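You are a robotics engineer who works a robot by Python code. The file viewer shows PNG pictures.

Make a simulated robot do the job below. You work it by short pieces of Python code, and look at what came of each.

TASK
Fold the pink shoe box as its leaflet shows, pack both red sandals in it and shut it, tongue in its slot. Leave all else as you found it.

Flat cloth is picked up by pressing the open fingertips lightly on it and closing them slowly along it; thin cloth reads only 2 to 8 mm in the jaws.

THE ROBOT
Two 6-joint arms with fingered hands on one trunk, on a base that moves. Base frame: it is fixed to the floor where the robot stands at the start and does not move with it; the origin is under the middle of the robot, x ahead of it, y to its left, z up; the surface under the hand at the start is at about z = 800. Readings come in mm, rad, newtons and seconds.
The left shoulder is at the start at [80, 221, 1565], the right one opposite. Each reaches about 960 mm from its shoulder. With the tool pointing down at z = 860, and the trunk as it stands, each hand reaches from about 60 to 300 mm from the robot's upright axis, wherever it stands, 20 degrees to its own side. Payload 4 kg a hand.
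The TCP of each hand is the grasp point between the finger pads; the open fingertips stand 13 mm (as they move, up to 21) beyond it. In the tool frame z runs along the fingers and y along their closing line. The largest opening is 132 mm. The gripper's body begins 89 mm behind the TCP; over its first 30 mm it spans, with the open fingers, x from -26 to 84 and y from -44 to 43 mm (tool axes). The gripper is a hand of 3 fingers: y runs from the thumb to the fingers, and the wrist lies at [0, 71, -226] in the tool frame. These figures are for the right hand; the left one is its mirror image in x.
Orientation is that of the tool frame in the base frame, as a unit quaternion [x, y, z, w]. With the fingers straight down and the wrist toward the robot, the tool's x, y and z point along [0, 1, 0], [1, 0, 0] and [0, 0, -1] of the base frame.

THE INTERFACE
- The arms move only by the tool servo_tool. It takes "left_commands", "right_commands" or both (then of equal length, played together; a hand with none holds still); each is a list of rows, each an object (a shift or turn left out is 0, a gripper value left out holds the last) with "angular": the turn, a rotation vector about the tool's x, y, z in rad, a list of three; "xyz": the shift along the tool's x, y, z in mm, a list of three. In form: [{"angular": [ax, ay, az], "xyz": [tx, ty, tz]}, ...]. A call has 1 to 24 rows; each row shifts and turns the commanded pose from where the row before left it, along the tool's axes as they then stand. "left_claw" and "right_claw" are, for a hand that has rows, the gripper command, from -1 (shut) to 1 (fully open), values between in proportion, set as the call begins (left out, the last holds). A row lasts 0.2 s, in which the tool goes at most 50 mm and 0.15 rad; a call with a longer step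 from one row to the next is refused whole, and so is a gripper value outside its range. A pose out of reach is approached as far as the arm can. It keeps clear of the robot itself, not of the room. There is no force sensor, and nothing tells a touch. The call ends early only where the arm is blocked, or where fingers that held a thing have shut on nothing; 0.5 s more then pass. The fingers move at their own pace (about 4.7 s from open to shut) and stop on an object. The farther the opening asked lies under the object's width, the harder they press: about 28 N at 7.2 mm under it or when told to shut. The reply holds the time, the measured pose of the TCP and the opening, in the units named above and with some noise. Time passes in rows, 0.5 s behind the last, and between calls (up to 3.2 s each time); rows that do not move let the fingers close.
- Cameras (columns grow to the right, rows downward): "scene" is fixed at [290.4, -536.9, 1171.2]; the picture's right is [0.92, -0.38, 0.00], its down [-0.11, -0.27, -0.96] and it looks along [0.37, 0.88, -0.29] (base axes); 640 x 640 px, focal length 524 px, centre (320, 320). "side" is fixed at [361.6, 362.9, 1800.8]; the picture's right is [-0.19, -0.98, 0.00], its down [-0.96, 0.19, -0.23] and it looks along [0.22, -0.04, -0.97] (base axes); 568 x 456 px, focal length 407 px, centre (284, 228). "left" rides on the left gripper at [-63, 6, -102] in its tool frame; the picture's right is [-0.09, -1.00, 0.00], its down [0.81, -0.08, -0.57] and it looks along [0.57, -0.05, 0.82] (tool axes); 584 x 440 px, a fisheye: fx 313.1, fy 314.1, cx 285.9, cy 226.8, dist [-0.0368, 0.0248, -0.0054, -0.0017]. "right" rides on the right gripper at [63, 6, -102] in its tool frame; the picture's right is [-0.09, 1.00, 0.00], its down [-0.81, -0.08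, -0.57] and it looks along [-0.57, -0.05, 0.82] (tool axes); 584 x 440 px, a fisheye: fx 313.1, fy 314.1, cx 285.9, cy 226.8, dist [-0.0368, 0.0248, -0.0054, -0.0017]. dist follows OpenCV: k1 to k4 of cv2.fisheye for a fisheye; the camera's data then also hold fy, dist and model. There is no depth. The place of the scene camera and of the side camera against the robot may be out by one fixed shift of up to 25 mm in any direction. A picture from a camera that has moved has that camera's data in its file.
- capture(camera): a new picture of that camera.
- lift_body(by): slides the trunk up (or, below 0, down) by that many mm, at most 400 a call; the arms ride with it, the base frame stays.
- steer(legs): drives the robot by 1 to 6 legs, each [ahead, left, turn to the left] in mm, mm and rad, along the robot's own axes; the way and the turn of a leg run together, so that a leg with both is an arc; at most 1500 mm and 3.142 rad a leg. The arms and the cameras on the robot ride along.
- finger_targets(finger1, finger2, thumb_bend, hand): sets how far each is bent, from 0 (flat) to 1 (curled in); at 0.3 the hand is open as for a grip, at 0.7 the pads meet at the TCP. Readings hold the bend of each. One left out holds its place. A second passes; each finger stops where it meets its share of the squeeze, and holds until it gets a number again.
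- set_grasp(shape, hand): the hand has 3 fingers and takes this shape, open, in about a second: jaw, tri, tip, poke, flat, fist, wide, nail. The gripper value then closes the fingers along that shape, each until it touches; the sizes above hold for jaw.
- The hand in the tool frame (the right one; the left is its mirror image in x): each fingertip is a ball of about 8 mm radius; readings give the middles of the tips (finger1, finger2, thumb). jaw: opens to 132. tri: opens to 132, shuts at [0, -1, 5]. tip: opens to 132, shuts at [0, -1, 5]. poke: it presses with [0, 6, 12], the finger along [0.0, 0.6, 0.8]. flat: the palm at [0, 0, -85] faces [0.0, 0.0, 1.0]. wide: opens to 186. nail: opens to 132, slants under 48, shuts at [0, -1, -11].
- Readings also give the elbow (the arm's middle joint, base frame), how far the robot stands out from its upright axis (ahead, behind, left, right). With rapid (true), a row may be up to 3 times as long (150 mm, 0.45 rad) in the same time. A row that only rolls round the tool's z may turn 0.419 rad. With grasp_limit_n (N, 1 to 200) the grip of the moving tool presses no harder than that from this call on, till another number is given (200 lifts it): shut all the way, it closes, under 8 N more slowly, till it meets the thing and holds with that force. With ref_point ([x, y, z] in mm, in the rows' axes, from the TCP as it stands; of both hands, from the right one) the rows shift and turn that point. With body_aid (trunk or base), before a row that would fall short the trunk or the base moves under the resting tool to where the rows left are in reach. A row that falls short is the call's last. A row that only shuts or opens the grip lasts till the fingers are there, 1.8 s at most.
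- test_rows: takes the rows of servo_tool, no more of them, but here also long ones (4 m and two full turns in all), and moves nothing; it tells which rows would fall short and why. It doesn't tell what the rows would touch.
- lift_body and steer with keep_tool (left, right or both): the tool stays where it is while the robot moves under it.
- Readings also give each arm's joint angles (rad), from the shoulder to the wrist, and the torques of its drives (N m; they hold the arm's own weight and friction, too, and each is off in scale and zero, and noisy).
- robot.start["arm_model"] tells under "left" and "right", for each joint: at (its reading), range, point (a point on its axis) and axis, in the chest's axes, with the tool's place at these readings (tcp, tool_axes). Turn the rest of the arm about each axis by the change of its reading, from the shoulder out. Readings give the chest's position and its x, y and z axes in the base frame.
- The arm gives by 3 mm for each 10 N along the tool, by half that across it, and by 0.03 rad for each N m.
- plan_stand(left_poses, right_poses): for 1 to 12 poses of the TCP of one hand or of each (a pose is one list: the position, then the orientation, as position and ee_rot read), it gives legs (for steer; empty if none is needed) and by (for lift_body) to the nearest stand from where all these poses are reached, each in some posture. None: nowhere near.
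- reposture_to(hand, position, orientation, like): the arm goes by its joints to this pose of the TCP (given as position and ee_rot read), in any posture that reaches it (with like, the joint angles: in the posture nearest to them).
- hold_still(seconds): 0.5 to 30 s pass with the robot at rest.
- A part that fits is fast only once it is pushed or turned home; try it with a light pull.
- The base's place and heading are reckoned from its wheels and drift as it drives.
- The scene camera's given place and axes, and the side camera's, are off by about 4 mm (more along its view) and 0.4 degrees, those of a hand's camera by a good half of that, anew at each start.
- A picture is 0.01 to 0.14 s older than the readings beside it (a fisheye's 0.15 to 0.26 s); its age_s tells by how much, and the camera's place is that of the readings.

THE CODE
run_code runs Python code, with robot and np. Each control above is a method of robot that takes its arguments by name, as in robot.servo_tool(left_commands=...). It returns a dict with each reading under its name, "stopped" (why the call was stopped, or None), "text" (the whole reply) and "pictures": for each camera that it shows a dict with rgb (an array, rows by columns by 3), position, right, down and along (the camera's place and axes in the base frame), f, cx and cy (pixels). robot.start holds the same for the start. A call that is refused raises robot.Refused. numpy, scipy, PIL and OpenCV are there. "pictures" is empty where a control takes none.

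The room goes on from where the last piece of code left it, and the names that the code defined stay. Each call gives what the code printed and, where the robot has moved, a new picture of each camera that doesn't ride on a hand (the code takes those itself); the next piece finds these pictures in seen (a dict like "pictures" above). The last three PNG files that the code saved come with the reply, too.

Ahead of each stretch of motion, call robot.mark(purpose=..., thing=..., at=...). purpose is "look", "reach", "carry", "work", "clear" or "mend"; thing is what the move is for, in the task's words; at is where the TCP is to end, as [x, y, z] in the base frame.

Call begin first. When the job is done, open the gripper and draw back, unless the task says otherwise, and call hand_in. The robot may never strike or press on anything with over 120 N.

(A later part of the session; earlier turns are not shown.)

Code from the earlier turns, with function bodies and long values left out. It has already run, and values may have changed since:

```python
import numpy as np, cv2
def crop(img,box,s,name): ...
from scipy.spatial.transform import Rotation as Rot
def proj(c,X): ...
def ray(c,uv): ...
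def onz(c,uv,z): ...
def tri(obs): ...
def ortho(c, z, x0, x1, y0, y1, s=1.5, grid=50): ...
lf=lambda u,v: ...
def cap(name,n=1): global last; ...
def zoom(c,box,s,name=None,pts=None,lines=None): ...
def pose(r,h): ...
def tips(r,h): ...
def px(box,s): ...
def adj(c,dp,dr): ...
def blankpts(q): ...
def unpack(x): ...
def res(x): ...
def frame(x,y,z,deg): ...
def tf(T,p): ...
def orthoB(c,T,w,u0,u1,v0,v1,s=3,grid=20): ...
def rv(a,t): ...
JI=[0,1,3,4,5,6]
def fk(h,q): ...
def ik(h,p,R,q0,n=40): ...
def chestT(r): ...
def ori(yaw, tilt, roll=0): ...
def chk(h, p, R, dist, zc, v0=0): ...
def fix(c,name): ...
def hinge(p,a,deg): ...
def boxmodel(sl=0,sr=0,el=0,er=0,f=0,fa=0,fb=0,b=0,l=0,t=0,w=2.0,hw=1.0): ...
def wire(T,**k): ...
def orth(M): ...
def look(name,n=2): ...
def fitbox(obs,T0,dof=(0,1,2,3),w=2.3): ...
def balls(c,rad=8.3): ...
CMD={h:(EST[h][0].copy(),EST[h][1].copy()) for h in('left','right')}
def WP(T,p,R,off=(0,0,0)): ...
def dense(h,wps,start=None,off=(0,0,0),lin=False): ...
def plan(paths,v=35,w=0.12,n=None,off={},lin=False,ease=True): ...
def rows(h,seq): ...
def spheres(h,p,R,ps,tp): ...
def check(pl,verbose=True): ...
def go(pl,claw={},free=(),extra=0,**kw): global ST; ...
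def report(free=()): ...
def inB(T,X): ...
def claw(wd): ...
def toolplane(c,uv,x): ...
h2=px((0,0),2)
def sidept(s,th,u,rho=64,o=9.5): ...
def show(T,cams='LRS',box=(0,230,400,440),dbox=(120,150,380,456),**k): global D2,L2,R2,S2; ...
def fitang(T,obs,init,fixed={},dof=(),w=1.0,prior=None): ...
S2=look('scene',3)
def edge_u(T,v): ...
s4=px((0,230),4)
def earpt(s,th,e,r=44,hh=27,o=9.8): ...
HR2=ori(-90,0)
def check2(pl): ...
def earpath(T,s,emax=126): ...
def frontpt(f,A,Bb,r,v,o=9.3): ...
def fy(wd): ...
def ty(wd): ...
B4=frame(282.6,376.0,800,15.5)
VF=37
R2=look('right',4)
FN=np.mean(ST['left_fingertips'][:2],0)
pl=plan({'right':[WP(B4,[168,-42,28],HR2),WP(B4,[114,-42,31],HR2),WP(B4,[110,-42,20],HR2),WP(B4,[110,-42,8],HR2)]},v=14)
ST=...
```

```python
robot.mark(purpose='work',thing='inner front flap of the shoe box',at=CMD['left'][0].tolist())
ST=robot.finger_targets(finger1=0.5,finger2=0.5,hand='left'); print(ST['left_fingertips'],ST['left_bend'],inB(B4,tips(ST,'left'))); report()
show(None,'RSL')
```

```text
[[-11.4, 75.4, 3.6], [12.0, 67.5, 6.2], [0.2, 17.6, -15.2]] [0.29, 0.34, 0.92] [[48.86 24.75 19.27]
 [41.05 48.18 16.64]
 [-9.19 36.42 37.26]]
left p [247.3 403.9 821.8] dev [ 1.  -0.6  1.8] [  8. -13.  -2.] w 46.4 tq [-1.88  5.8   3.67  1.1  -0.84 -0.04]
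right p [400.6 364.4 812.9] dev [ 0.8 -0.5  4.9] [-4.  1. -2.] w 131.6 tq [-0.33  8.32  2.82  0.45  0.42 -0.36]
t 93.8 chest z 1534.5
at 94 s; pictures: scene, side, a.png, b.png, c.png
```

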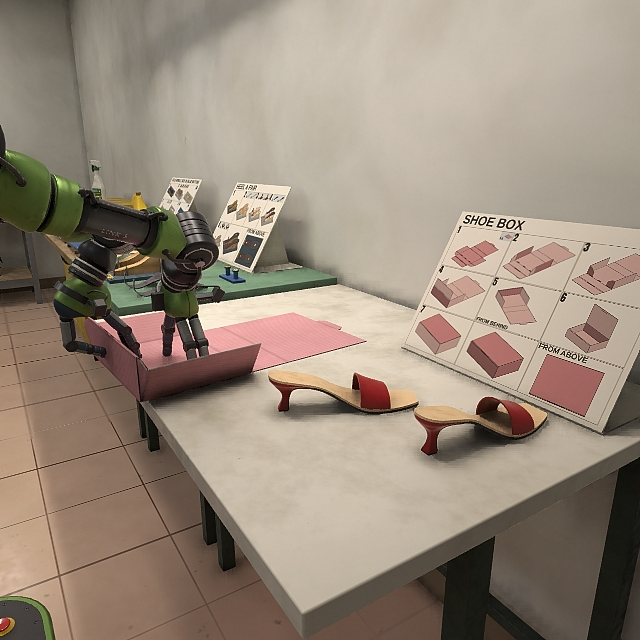

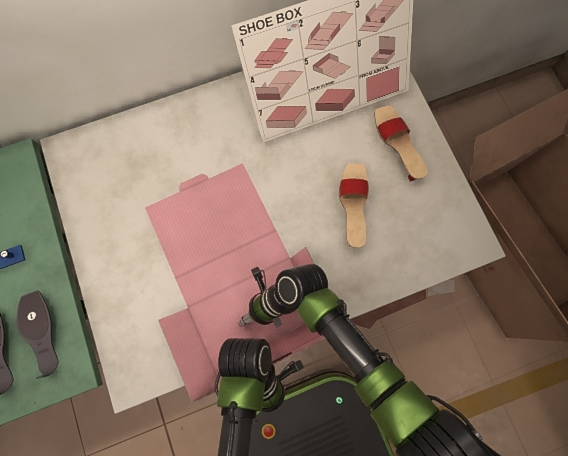

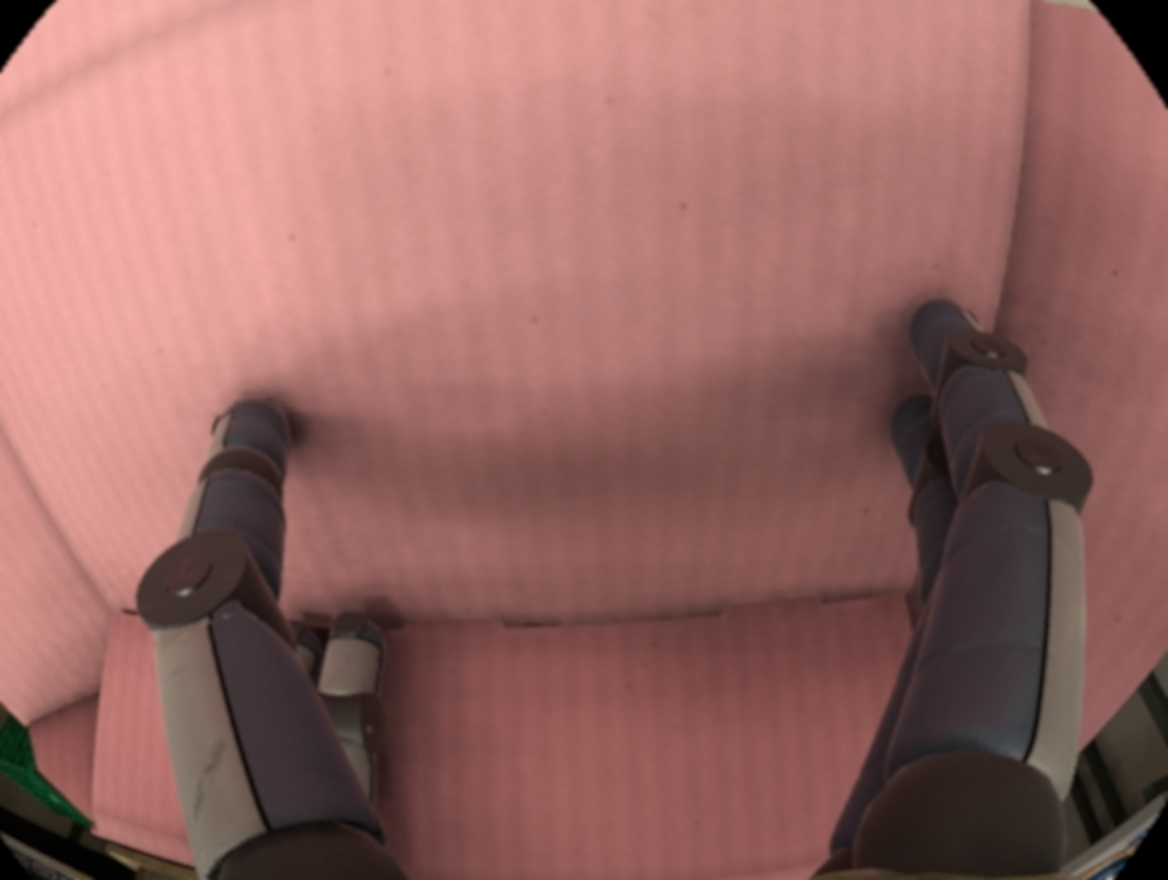

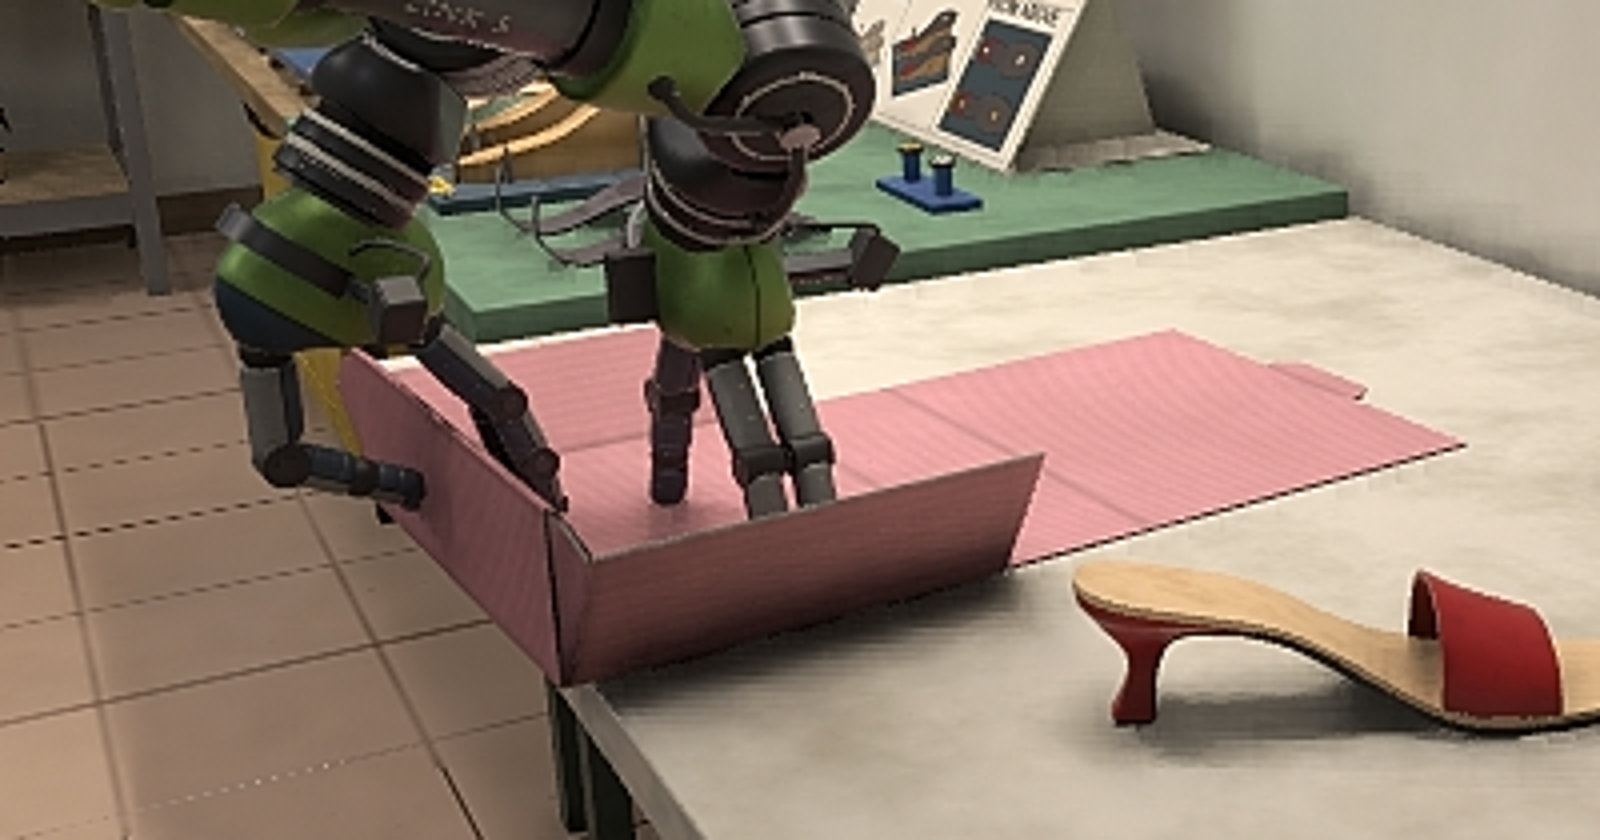

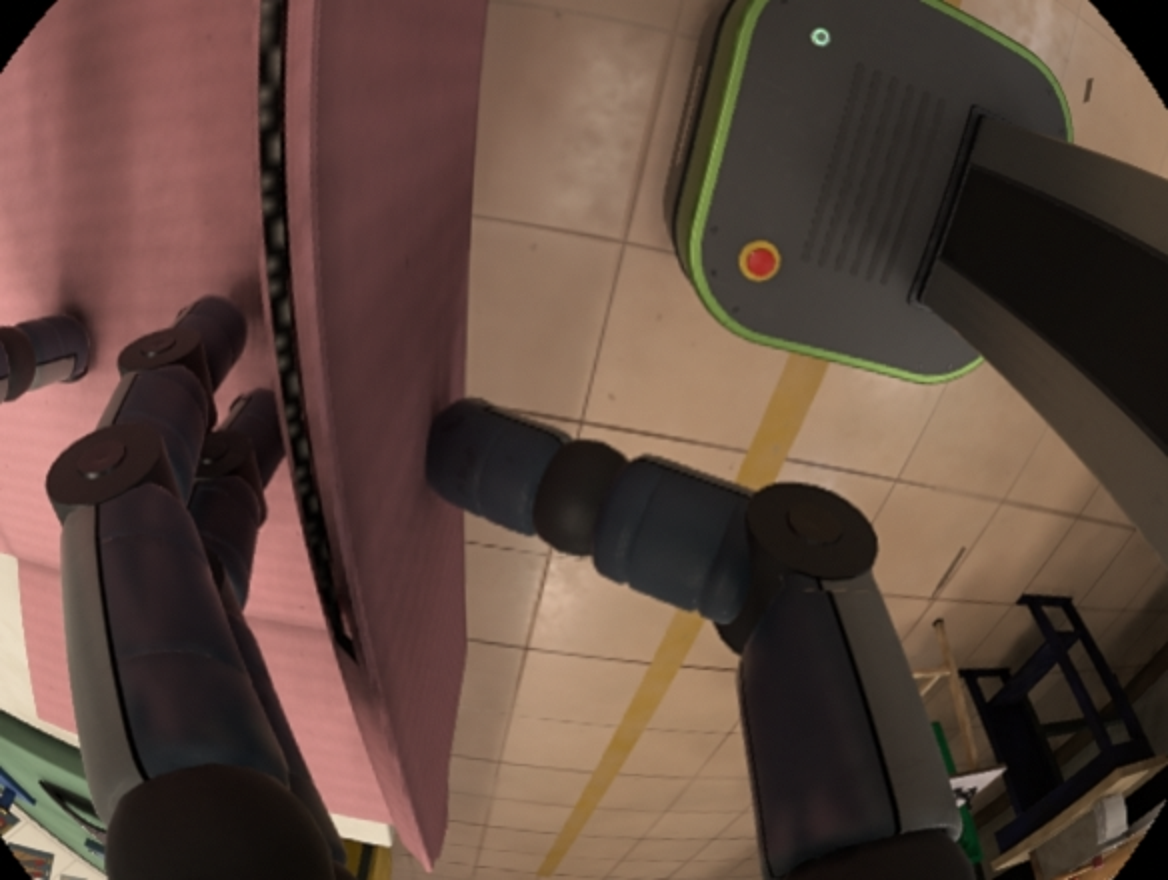

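```python
ST=robot.finger_targets(finger1=0.55,finger2=0.55,hand='left'); print(ST['left_fingertips'],ST['left_bend'],inB(B4,tips(ST,'left'))); report()
show(None,'RS'); zoom(S2,(120,345,170,410),16,'c.png')
```

```text
[[-11.7, 67.5, 5.4], [12.3, 68.6, 3.6], [0.2, 17.6, -15.2]] [0.34, 0.34, 0.91] [[40.95 24.45 17.18]
 [42.02 48.45 18.95]
 [-9.19 36.36 37.2 ]]
left p [247.3 403.7 821.8] dev [ 1.  -0.8  1.8] [  2. -11.   0.] w 39.3 tq [-0.58  6.68  4.41  0.65 -1.13 -0.03]
right p [400.7 364.3 813. ] dev [ 0.9 -0.6  5. ] [-6.  1. -2.] w 131.6 tq [ 0.27  9.57  2.    0.23  0.52 -0.25]
t 95.0 chest z 1534.5
at 95 s; pictures: scene, side, a.png, b.png, c.png
```

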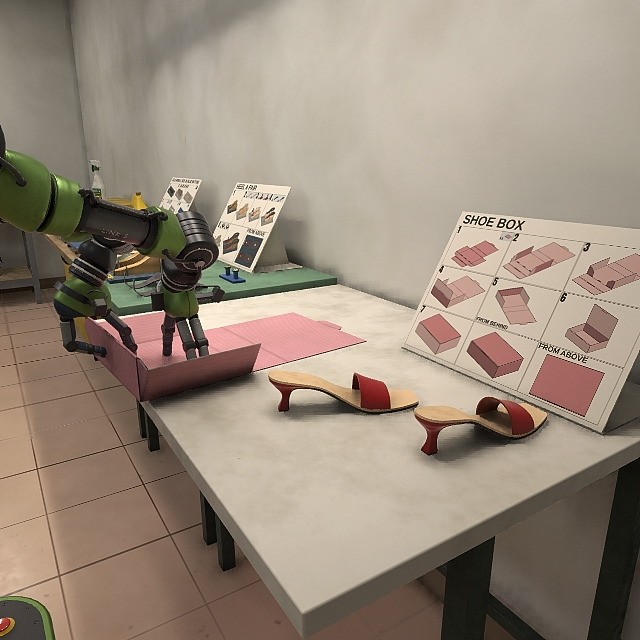

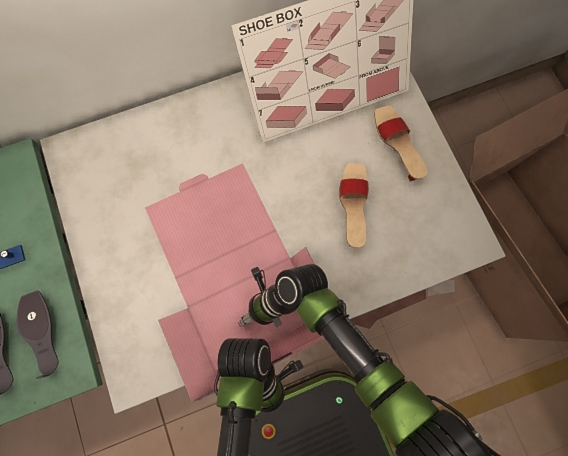

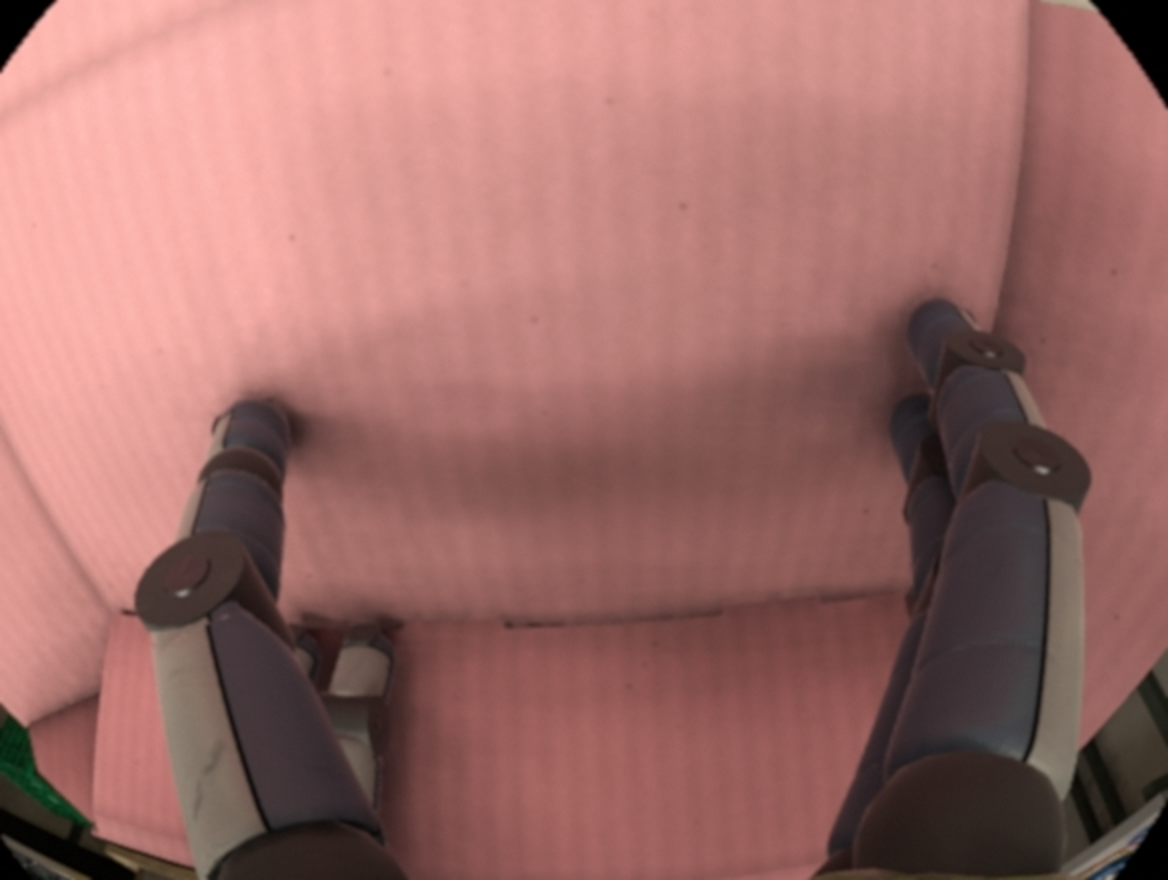

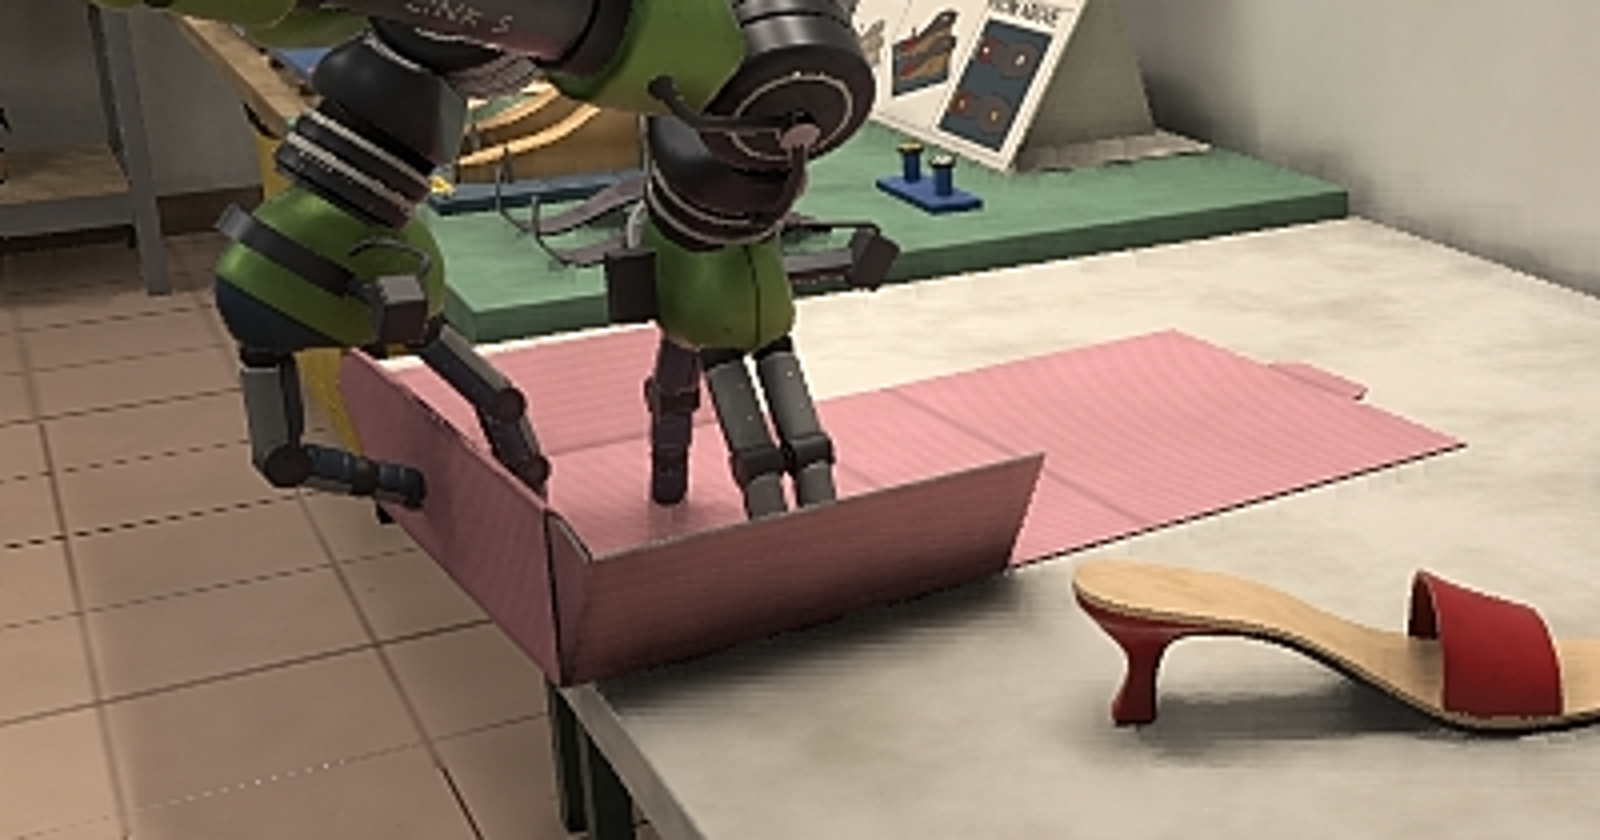

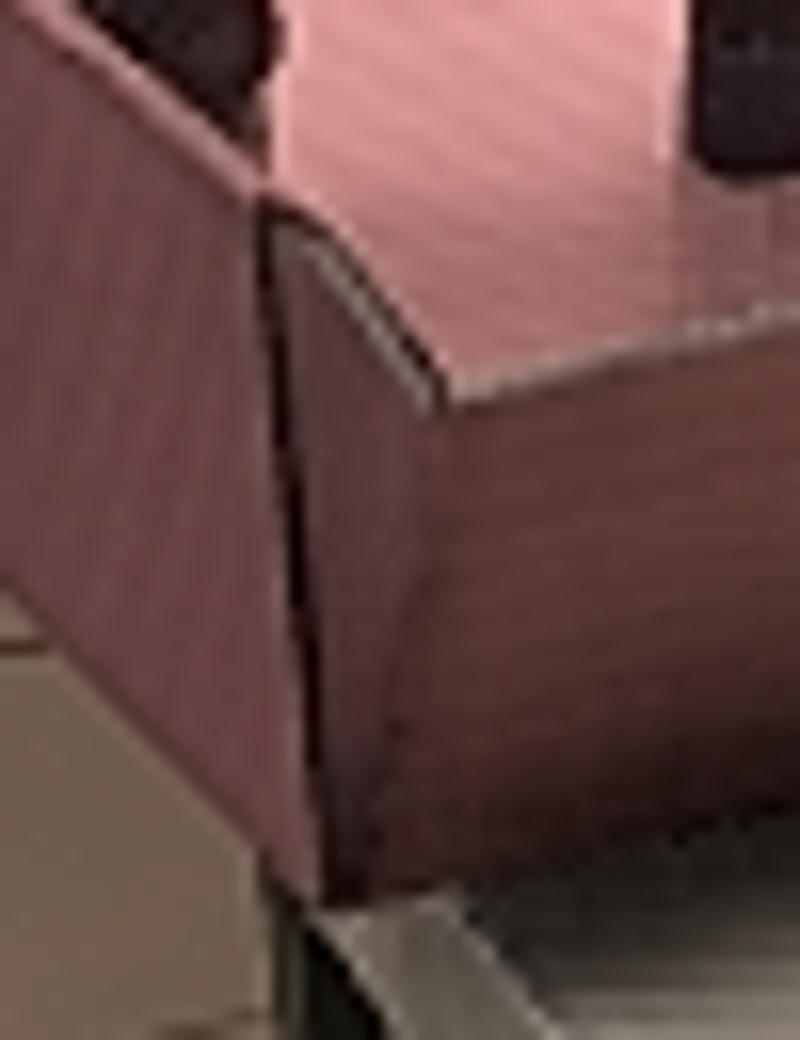

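```python
L2=look('left'); D2=look('side',3)
k,B5=fitang(B4,[(S2,'front',3,s4(547,512)),(S2,'front',0,s4(562,686)),(S2,'sideR',2,s4(1044,455)),(S2,'lid',3,s4(1466,444)),(S2,'lid',2,s4(1173,329)),(D2,'lid',3,(242.5,163.5)),(D2,'lid',2,(146,207.5)),(R2,'sideL',3,h2(31,725)),(R2,'inner',2,h2(108,611)),(L2,'slotT',1,h2(357,664)),(L2,'front',2,h2(428,870))],dict(f=88,fa=110,fb=45,sl=34,sr=60),dof=(0,1,3),w=0.5)
print(inB(B5,pose(ST,'left')[0]),inB(B5,CMD['left'][0]),inB(B5,tips(ST,'left')),frontpt(k['f'],k['fa'],k['fb'],76.5,0,o=0))
```

```text
{'f': 92.4, 'fa': 117.5, 'fb': 32.2, 'sl': 33.1, 'sr': 59.6} [282.84 379.98 800.    14.47] res [ 0.2 -0.8 -0.7  0.7 -0.1  0.  -0.   0.2 -0.2  0.5  0.1 -0.1 -1.   0.3 -2.2 -0.  -0.2  0.5  0.1 -0.6 -0.   0.2]
[-28.48  31.85  21.8 ] [-29.29  32.91  20.05] [[ 39.28  21.39  17.18]
 [ 39.92  45.41  18.95]
 [-11.06  32.39  37.2 ]] [43.28  0.    3.83]
at 95 s; pictures: none, as the robot has not moved
```

```python
import inspect
report()
print(ST.keys())
```

```text
left p [247.3 403.7 821.8] dev [ 1.  -0.8  1.8] [  2. -11.   0.] w 39.3 tq [-0.58  6.68  4.41  0.65 -1.13 -0.03]
right p [400.7 364.3 813. ] dev [ 0.9 -0.6  5. ] [-6.  1. -2.] w 131.6 tq [ 0.27  9.57  2.    0.23  0.52 -0.25]
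t 95.0 chest z 1534.5
dict_keys(['stopped', 'text', 'time', 'left_position', 'left_ee_rot', 'left_grip_width', 'left_shape', 'left_bend', 'left_fingertips', 'left_joint angles', 'left_joint torques', 'left_elbow', 'right_position', 'right_ee_rot', 'right_grip_width', 'right_shape', 'right_bend', 'right_fingertips', 'right_joint angles', 'right_joint torques', 'right_elbow', 'trunk travel left (down, up)', 'robot x, y, heading', 'stands out', 'chest position', 'chest axes', 'pictures'])
at 95 s; pictures: none, as the robot has not moved
```

```python
show(None,'LRS')
print(ST['text'])
```

```text
time: 95.0
left_position: [247.3, 403.7, 821.8]
left_ee_rot: [0.605, 0.796, 0.004, 0.004]
left_grip_width: 39.3
left_shape: fingers
left_bend: [0.34, 0.34, 0.91]
left_fingertips: [[-11.7, 67.5, 5.4], [12.3, 68.6, 3.6], [0.2, 17.6, -15.2]]
left_joint angles: [-0.475, 0.117, 0.0, 1.213, 0.37, -1.909, 0.585]
left_joint torques: [-0.58, 6.68, 0.67, 4.41, 0.65, -1.13, -0.03]
left_elbow: [3.9, 514.0, 1165.3]
right_position: [400.7, 364.3, 813.0]
right_ee_rot: [0.991, 0.134, -0.001, 0.003]
right_grip_width: 131.6
right_shape: jaw
right_bend: [0.3, 0.3, 0.3]
right_fingertips: [[12.5, 74.6, 5.3], [-11.9, 73.8, 4.6], [0.1, -74.8, 4.3]]
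right_joint angles: [-0.255, 0.293, 0.0, 0.946, 0.738, -1.215, 1.477]
right_joint torques: [0.27, 9.57, 0.22, 2.0, 0.23, 0.52, -0.25]
right_elbow: [136.5, 166.5, 1188.1]
trunk travel left (down, up): [-788.0, 52.0]
robot x, y, heading: [-113.8, 307.8, 0.18]
stands out: [606.0, 290.0, 317.0, 309.0]
chest position: [-112.3, 307.1, 1534.5]
chest axes: [[0.9838, 0.1791, -0.0009], [-0.1791, 0.9838, 0.0002], [0.001, 0.0, 1.0]]
at 95 s; pictures: a.png, b.png, c.png
```

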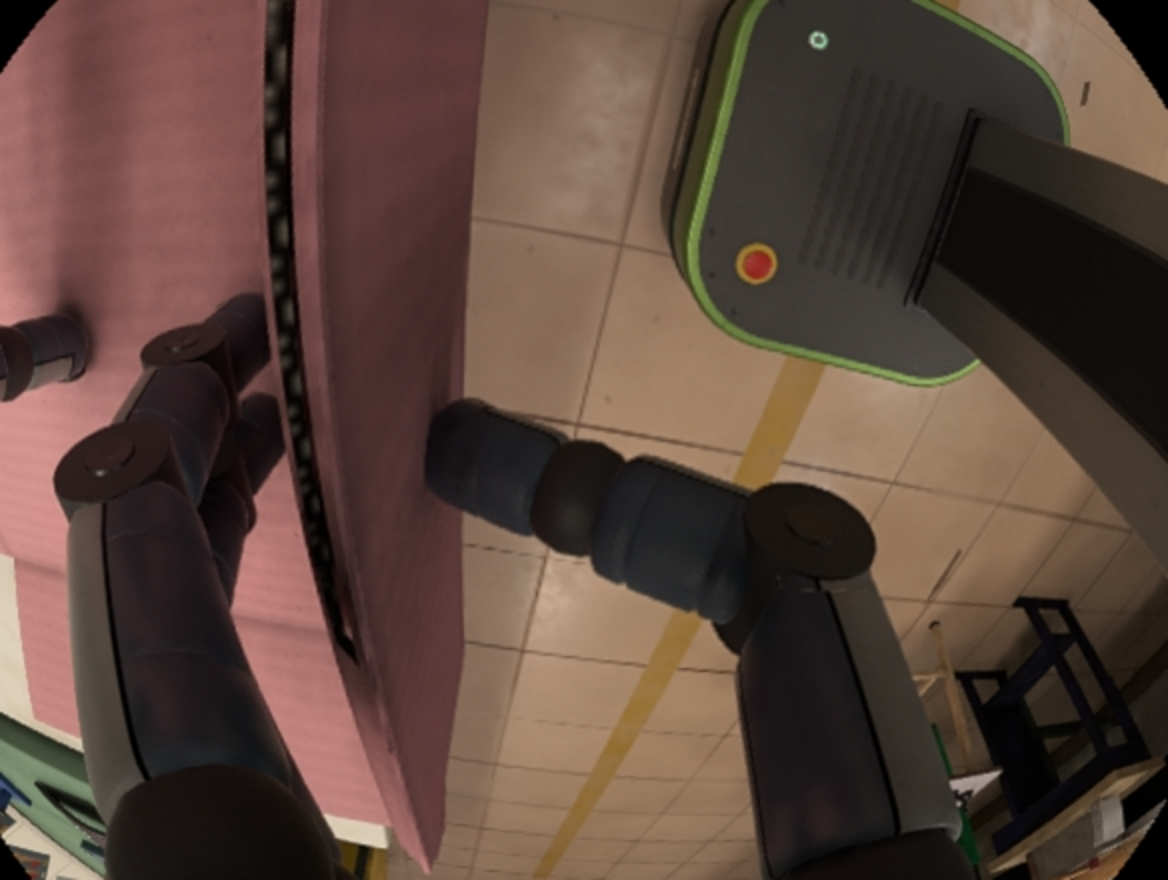

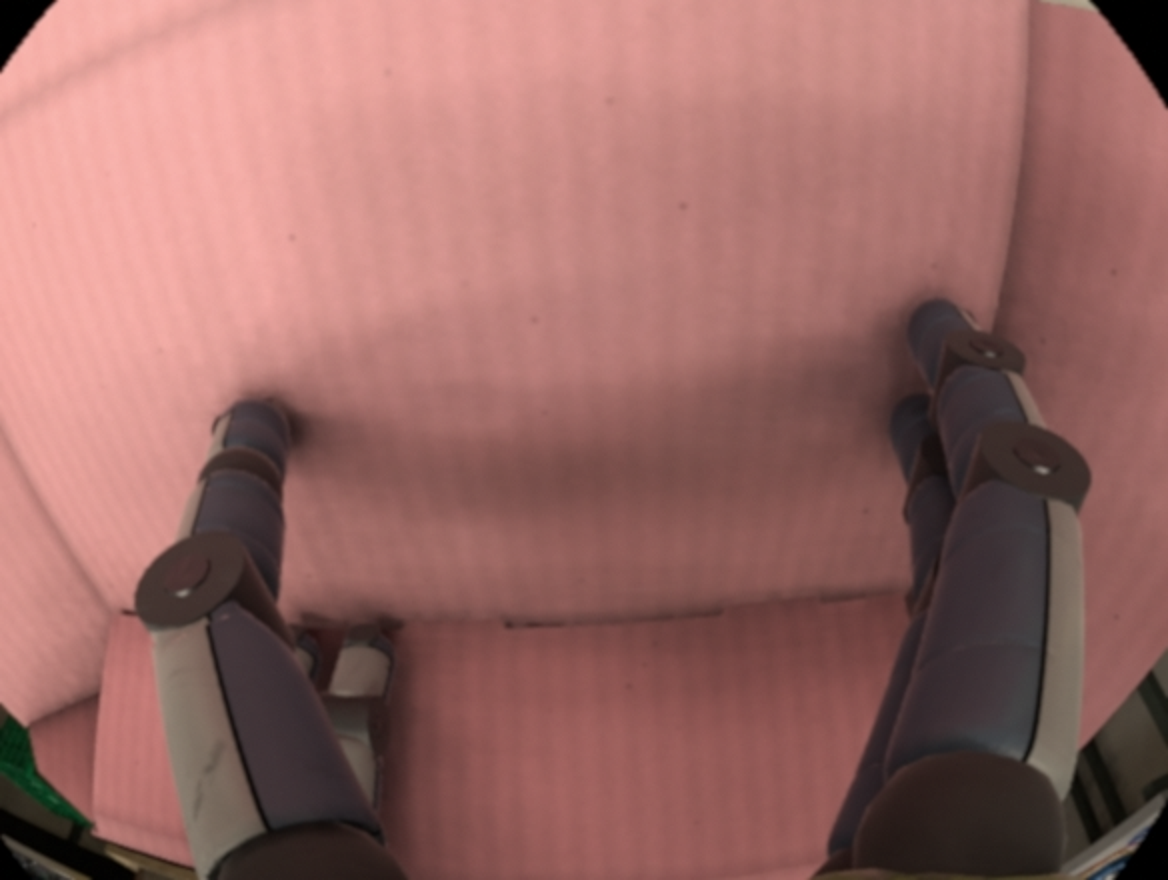

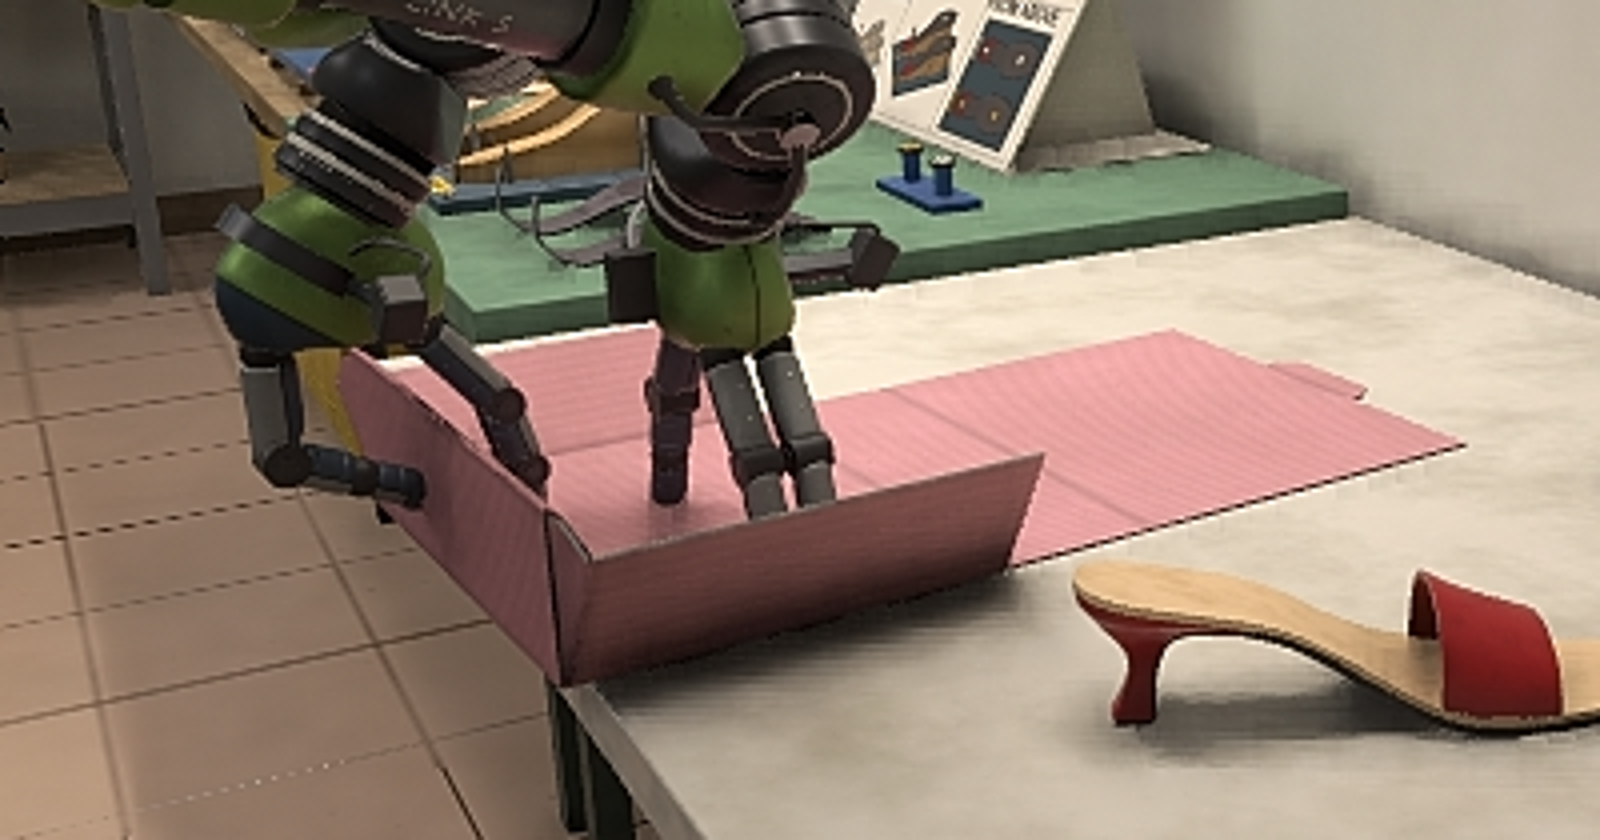

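```python
RL=CMD['left'][1].copy()
pL=tf(B5,[-1,32.9,20]); pR=tf(B4,[110,-42,4])
pl=plan({'left':[(pL,RL)]},n=12)
sR=plan({'right':[(pR,CMD['right'][1])]},n=2)['right']
pl['right']=sR+[sR[-1]]*10
print(inB(B4,CMD['right'][0]))
if check2(pl)>0:
    robot.mark(purpose='work',thing='inner flap of the pink shoe box',at=pL.tolist())
    go(pl,claw={'left':-1},extra=3)
    print(ST['left_bend'],inB(B5,tips(ST,'left')))
    show(None,'LRS')
```

```text
[110. -42.   8.]
left n 12 margin [1.41 1.28 1.05 2.5  0.09 2.44] err 0.000 dq 0.03 end [-0.43  0.2   1.09  0.35 -1.9   0.53]
right n 12 margin [1.61 1.47 0.83 2.11 0.82 1.55] err 0.000 dq 0.07 end [-0.26  0.33  0.86  0.76 -1.18  1.44]
arm-arm clearance 19 at row 11 (np.int64(18), np.int64(18))
every row is in reach
left p [266.1 410.3 824.6] dev [-7.5 -1.3  4.6] [ 3. -2. -7.] w 47.2 tq [ 2.76 13.9   5.93 -2.77  3.85  0.19]
right p [402.  365.6 813.9] dev [2.2 0.7 9.9] [  2. -12. -14.] w 132.1 tq [-2.47  3.73 -1.64 -0.13 -1.12 -0.03]
t 98.6 chest z 1535.4
[0.43, 0.43, 0.76] [[42.53 22.03 17.53]
 [42.95 46.84 17.8 ]
 [-5.73 33.77 25.01]]
at 99 s; pictures: scene, side, a.png, b.png, c.png
```

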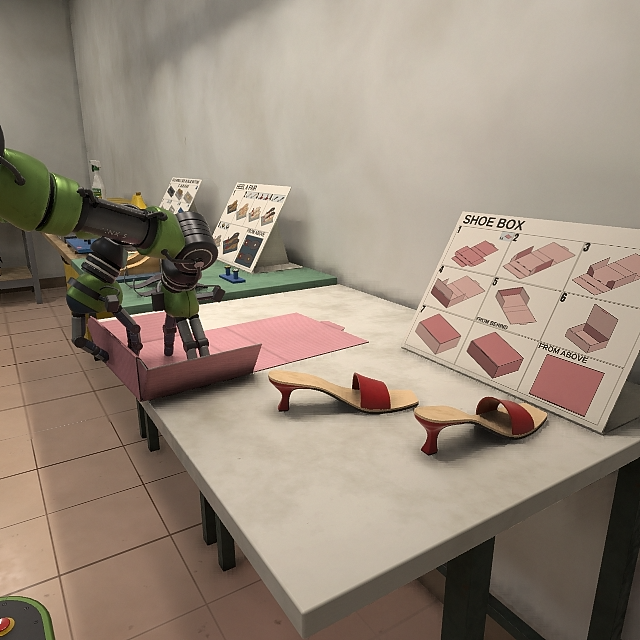

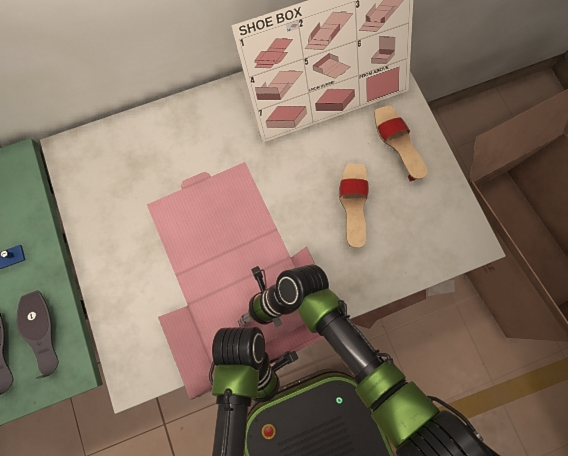

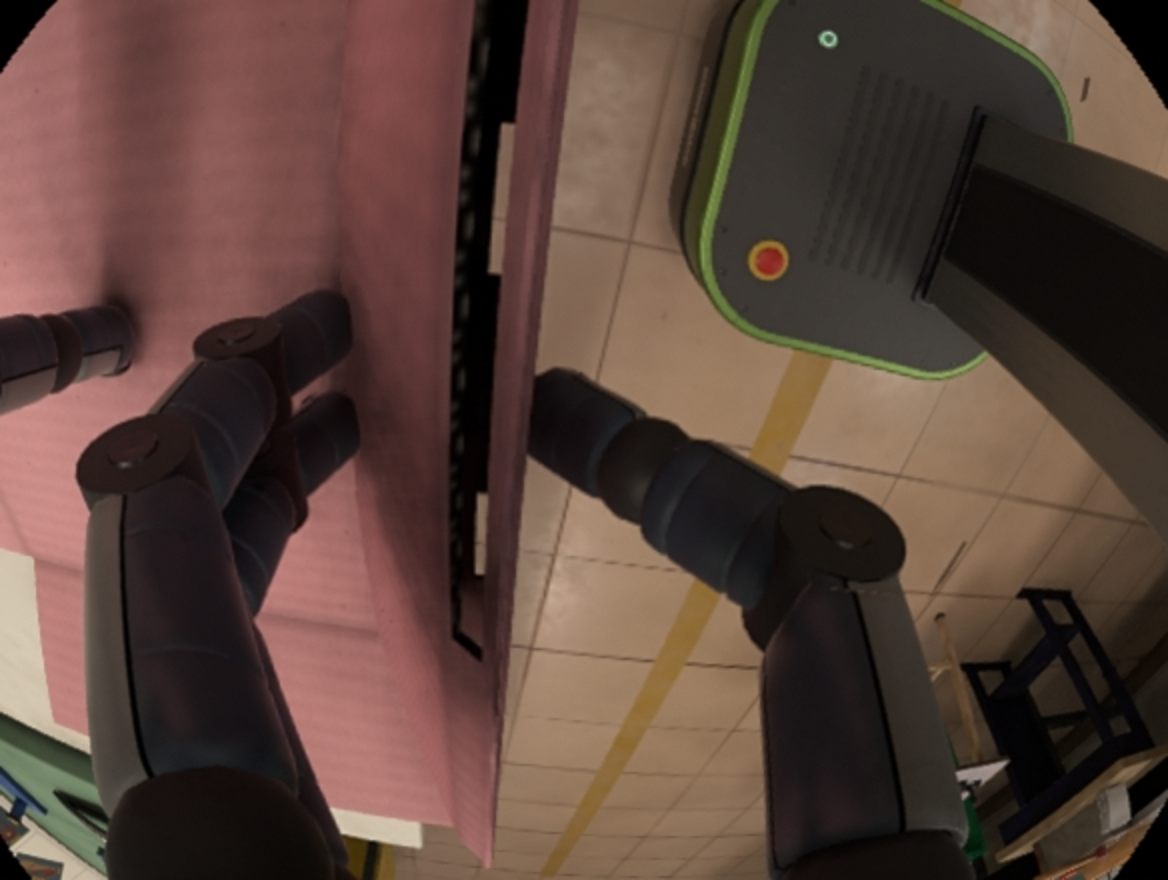

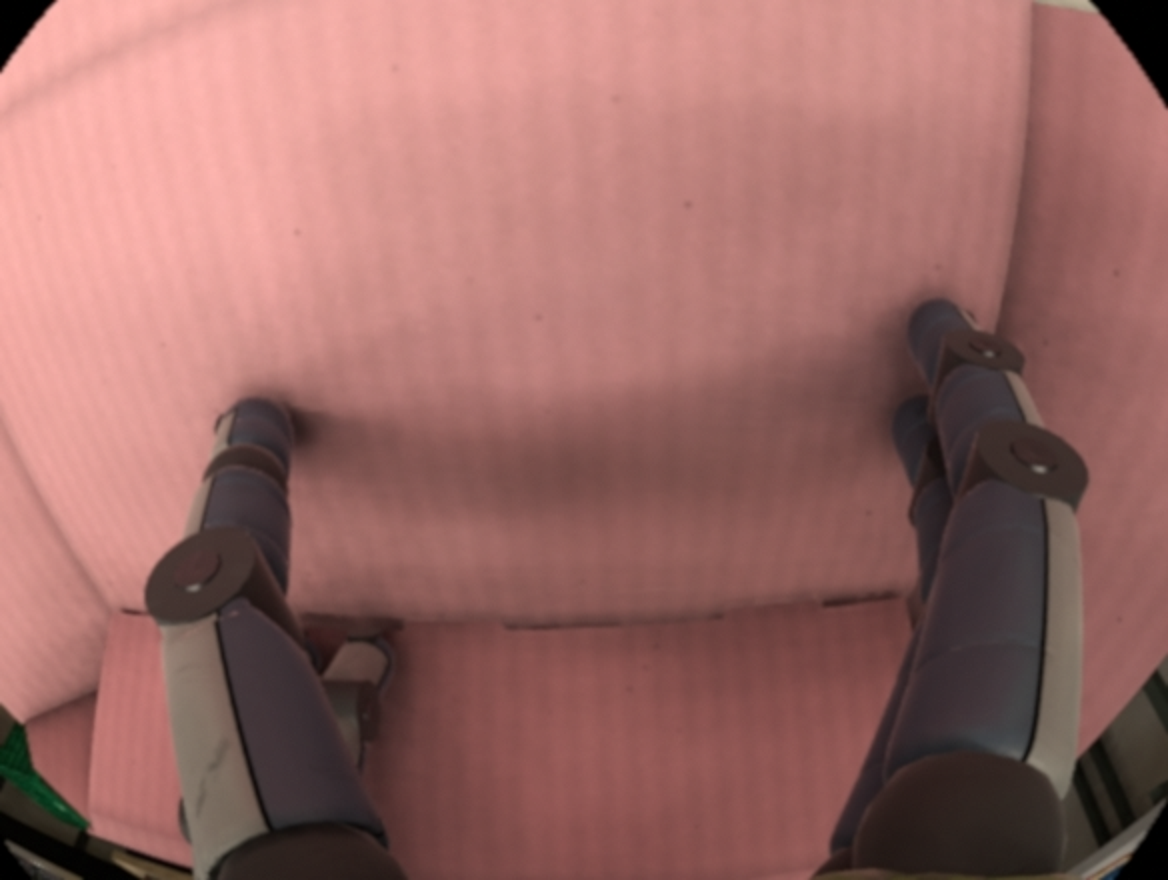

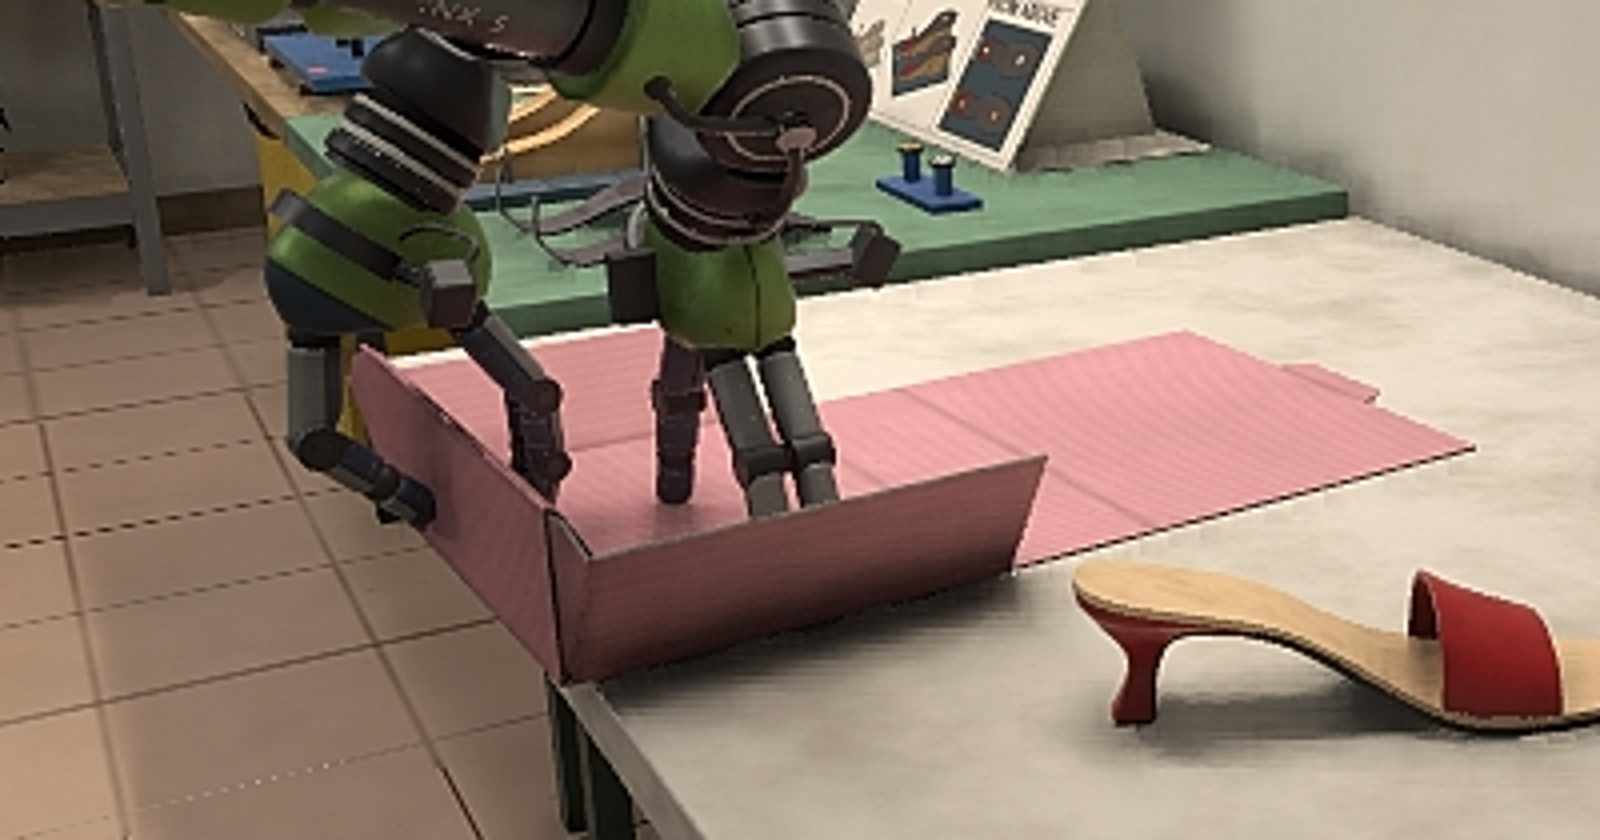

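```python
def jac(h,q):
    T0=fk(h,q); J=np.zeros((6,6))
    for i in range(6):
        d=np.zeros(6); d[i]=1e-4; T1=fk(h,q+d)
        J[:3,i]=(T1[0]-T0[0])/1e-4/1000; J[3:,i]=Rot.from_matrix(T1[1]@T0[1].T).as_rotvec()/1e-4
    return J
def force(h,tq0,r=None):
    r=r or ST; q=np.array(r[h+'_joint angles'])[JI]; J=jac(h,q); d=np.array(r[h+'_joint torques'])[JI]-np.array(tq0)
    Wt=np.array([1,1,1.5,3,3,3.]); F=np.linalg.lstsq(J[:3].T*Wt[:,None],d*Wt,rcond=None)[0]
    return B5[:3,:3].T@chestT(r)[:3,:3]@F
TL0=[-0.58,6.68,4.41,0.65,-1.13,-0.03]
print('F by left hand',force('left',TL0))
wp=WP(B4,inB(B4,tf(B5,[-22,32.9,24])),ori(0,7))
pl=plan({'left':[wp]},n=8)
if check2(pl)>0:
    robot.mark(purpose='work',thing='inner flap of the pink shoe box',at=wp[0].tolist())
    go(pl,extra=2)
    print(ST['left_bend'],inB(B5,tips(ST,'left')),force('left',TL0))
    show(None,'LRS')
```

```text
F by left hand [ 21.49   1.49 -16.85]
left n 8 margin [1.38 1.23 1.05 2.52 0.11 2.41] err 0.000 dq 0.06 end [-0.49  0.08  1.28  0.32 -1.84  0.59]
arm-arm clearance 20 at row 0 (np.int64(18), np.int64(18))
every row is in reach
left p [257.5 407.3 823.7] dev [ 4.2  1.  -0.3] [ 3. -7. -2.] w 44.0 tq [-2.59  4.17  4.18  1.89 -2.09 -0.06]
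right p [400.7 366.5 812.8] dev [0.9 1.6 8.8] [-4. -3.  0.] w 132.1 tq [-0.99  5.83  0.37 -0.33  1.03 -0.5 ]
t 100.7 chest z 1535.3
[0.42, 0.42, 0.71] [[35.89 21.85 23.21]
 [35.55 46.64 23.55]
 [-8.22 32.94 26.76]] [-6.18 -1.98  2.79]
at 101 s; pictures: scene, side, a.png, b.png, c.png
```

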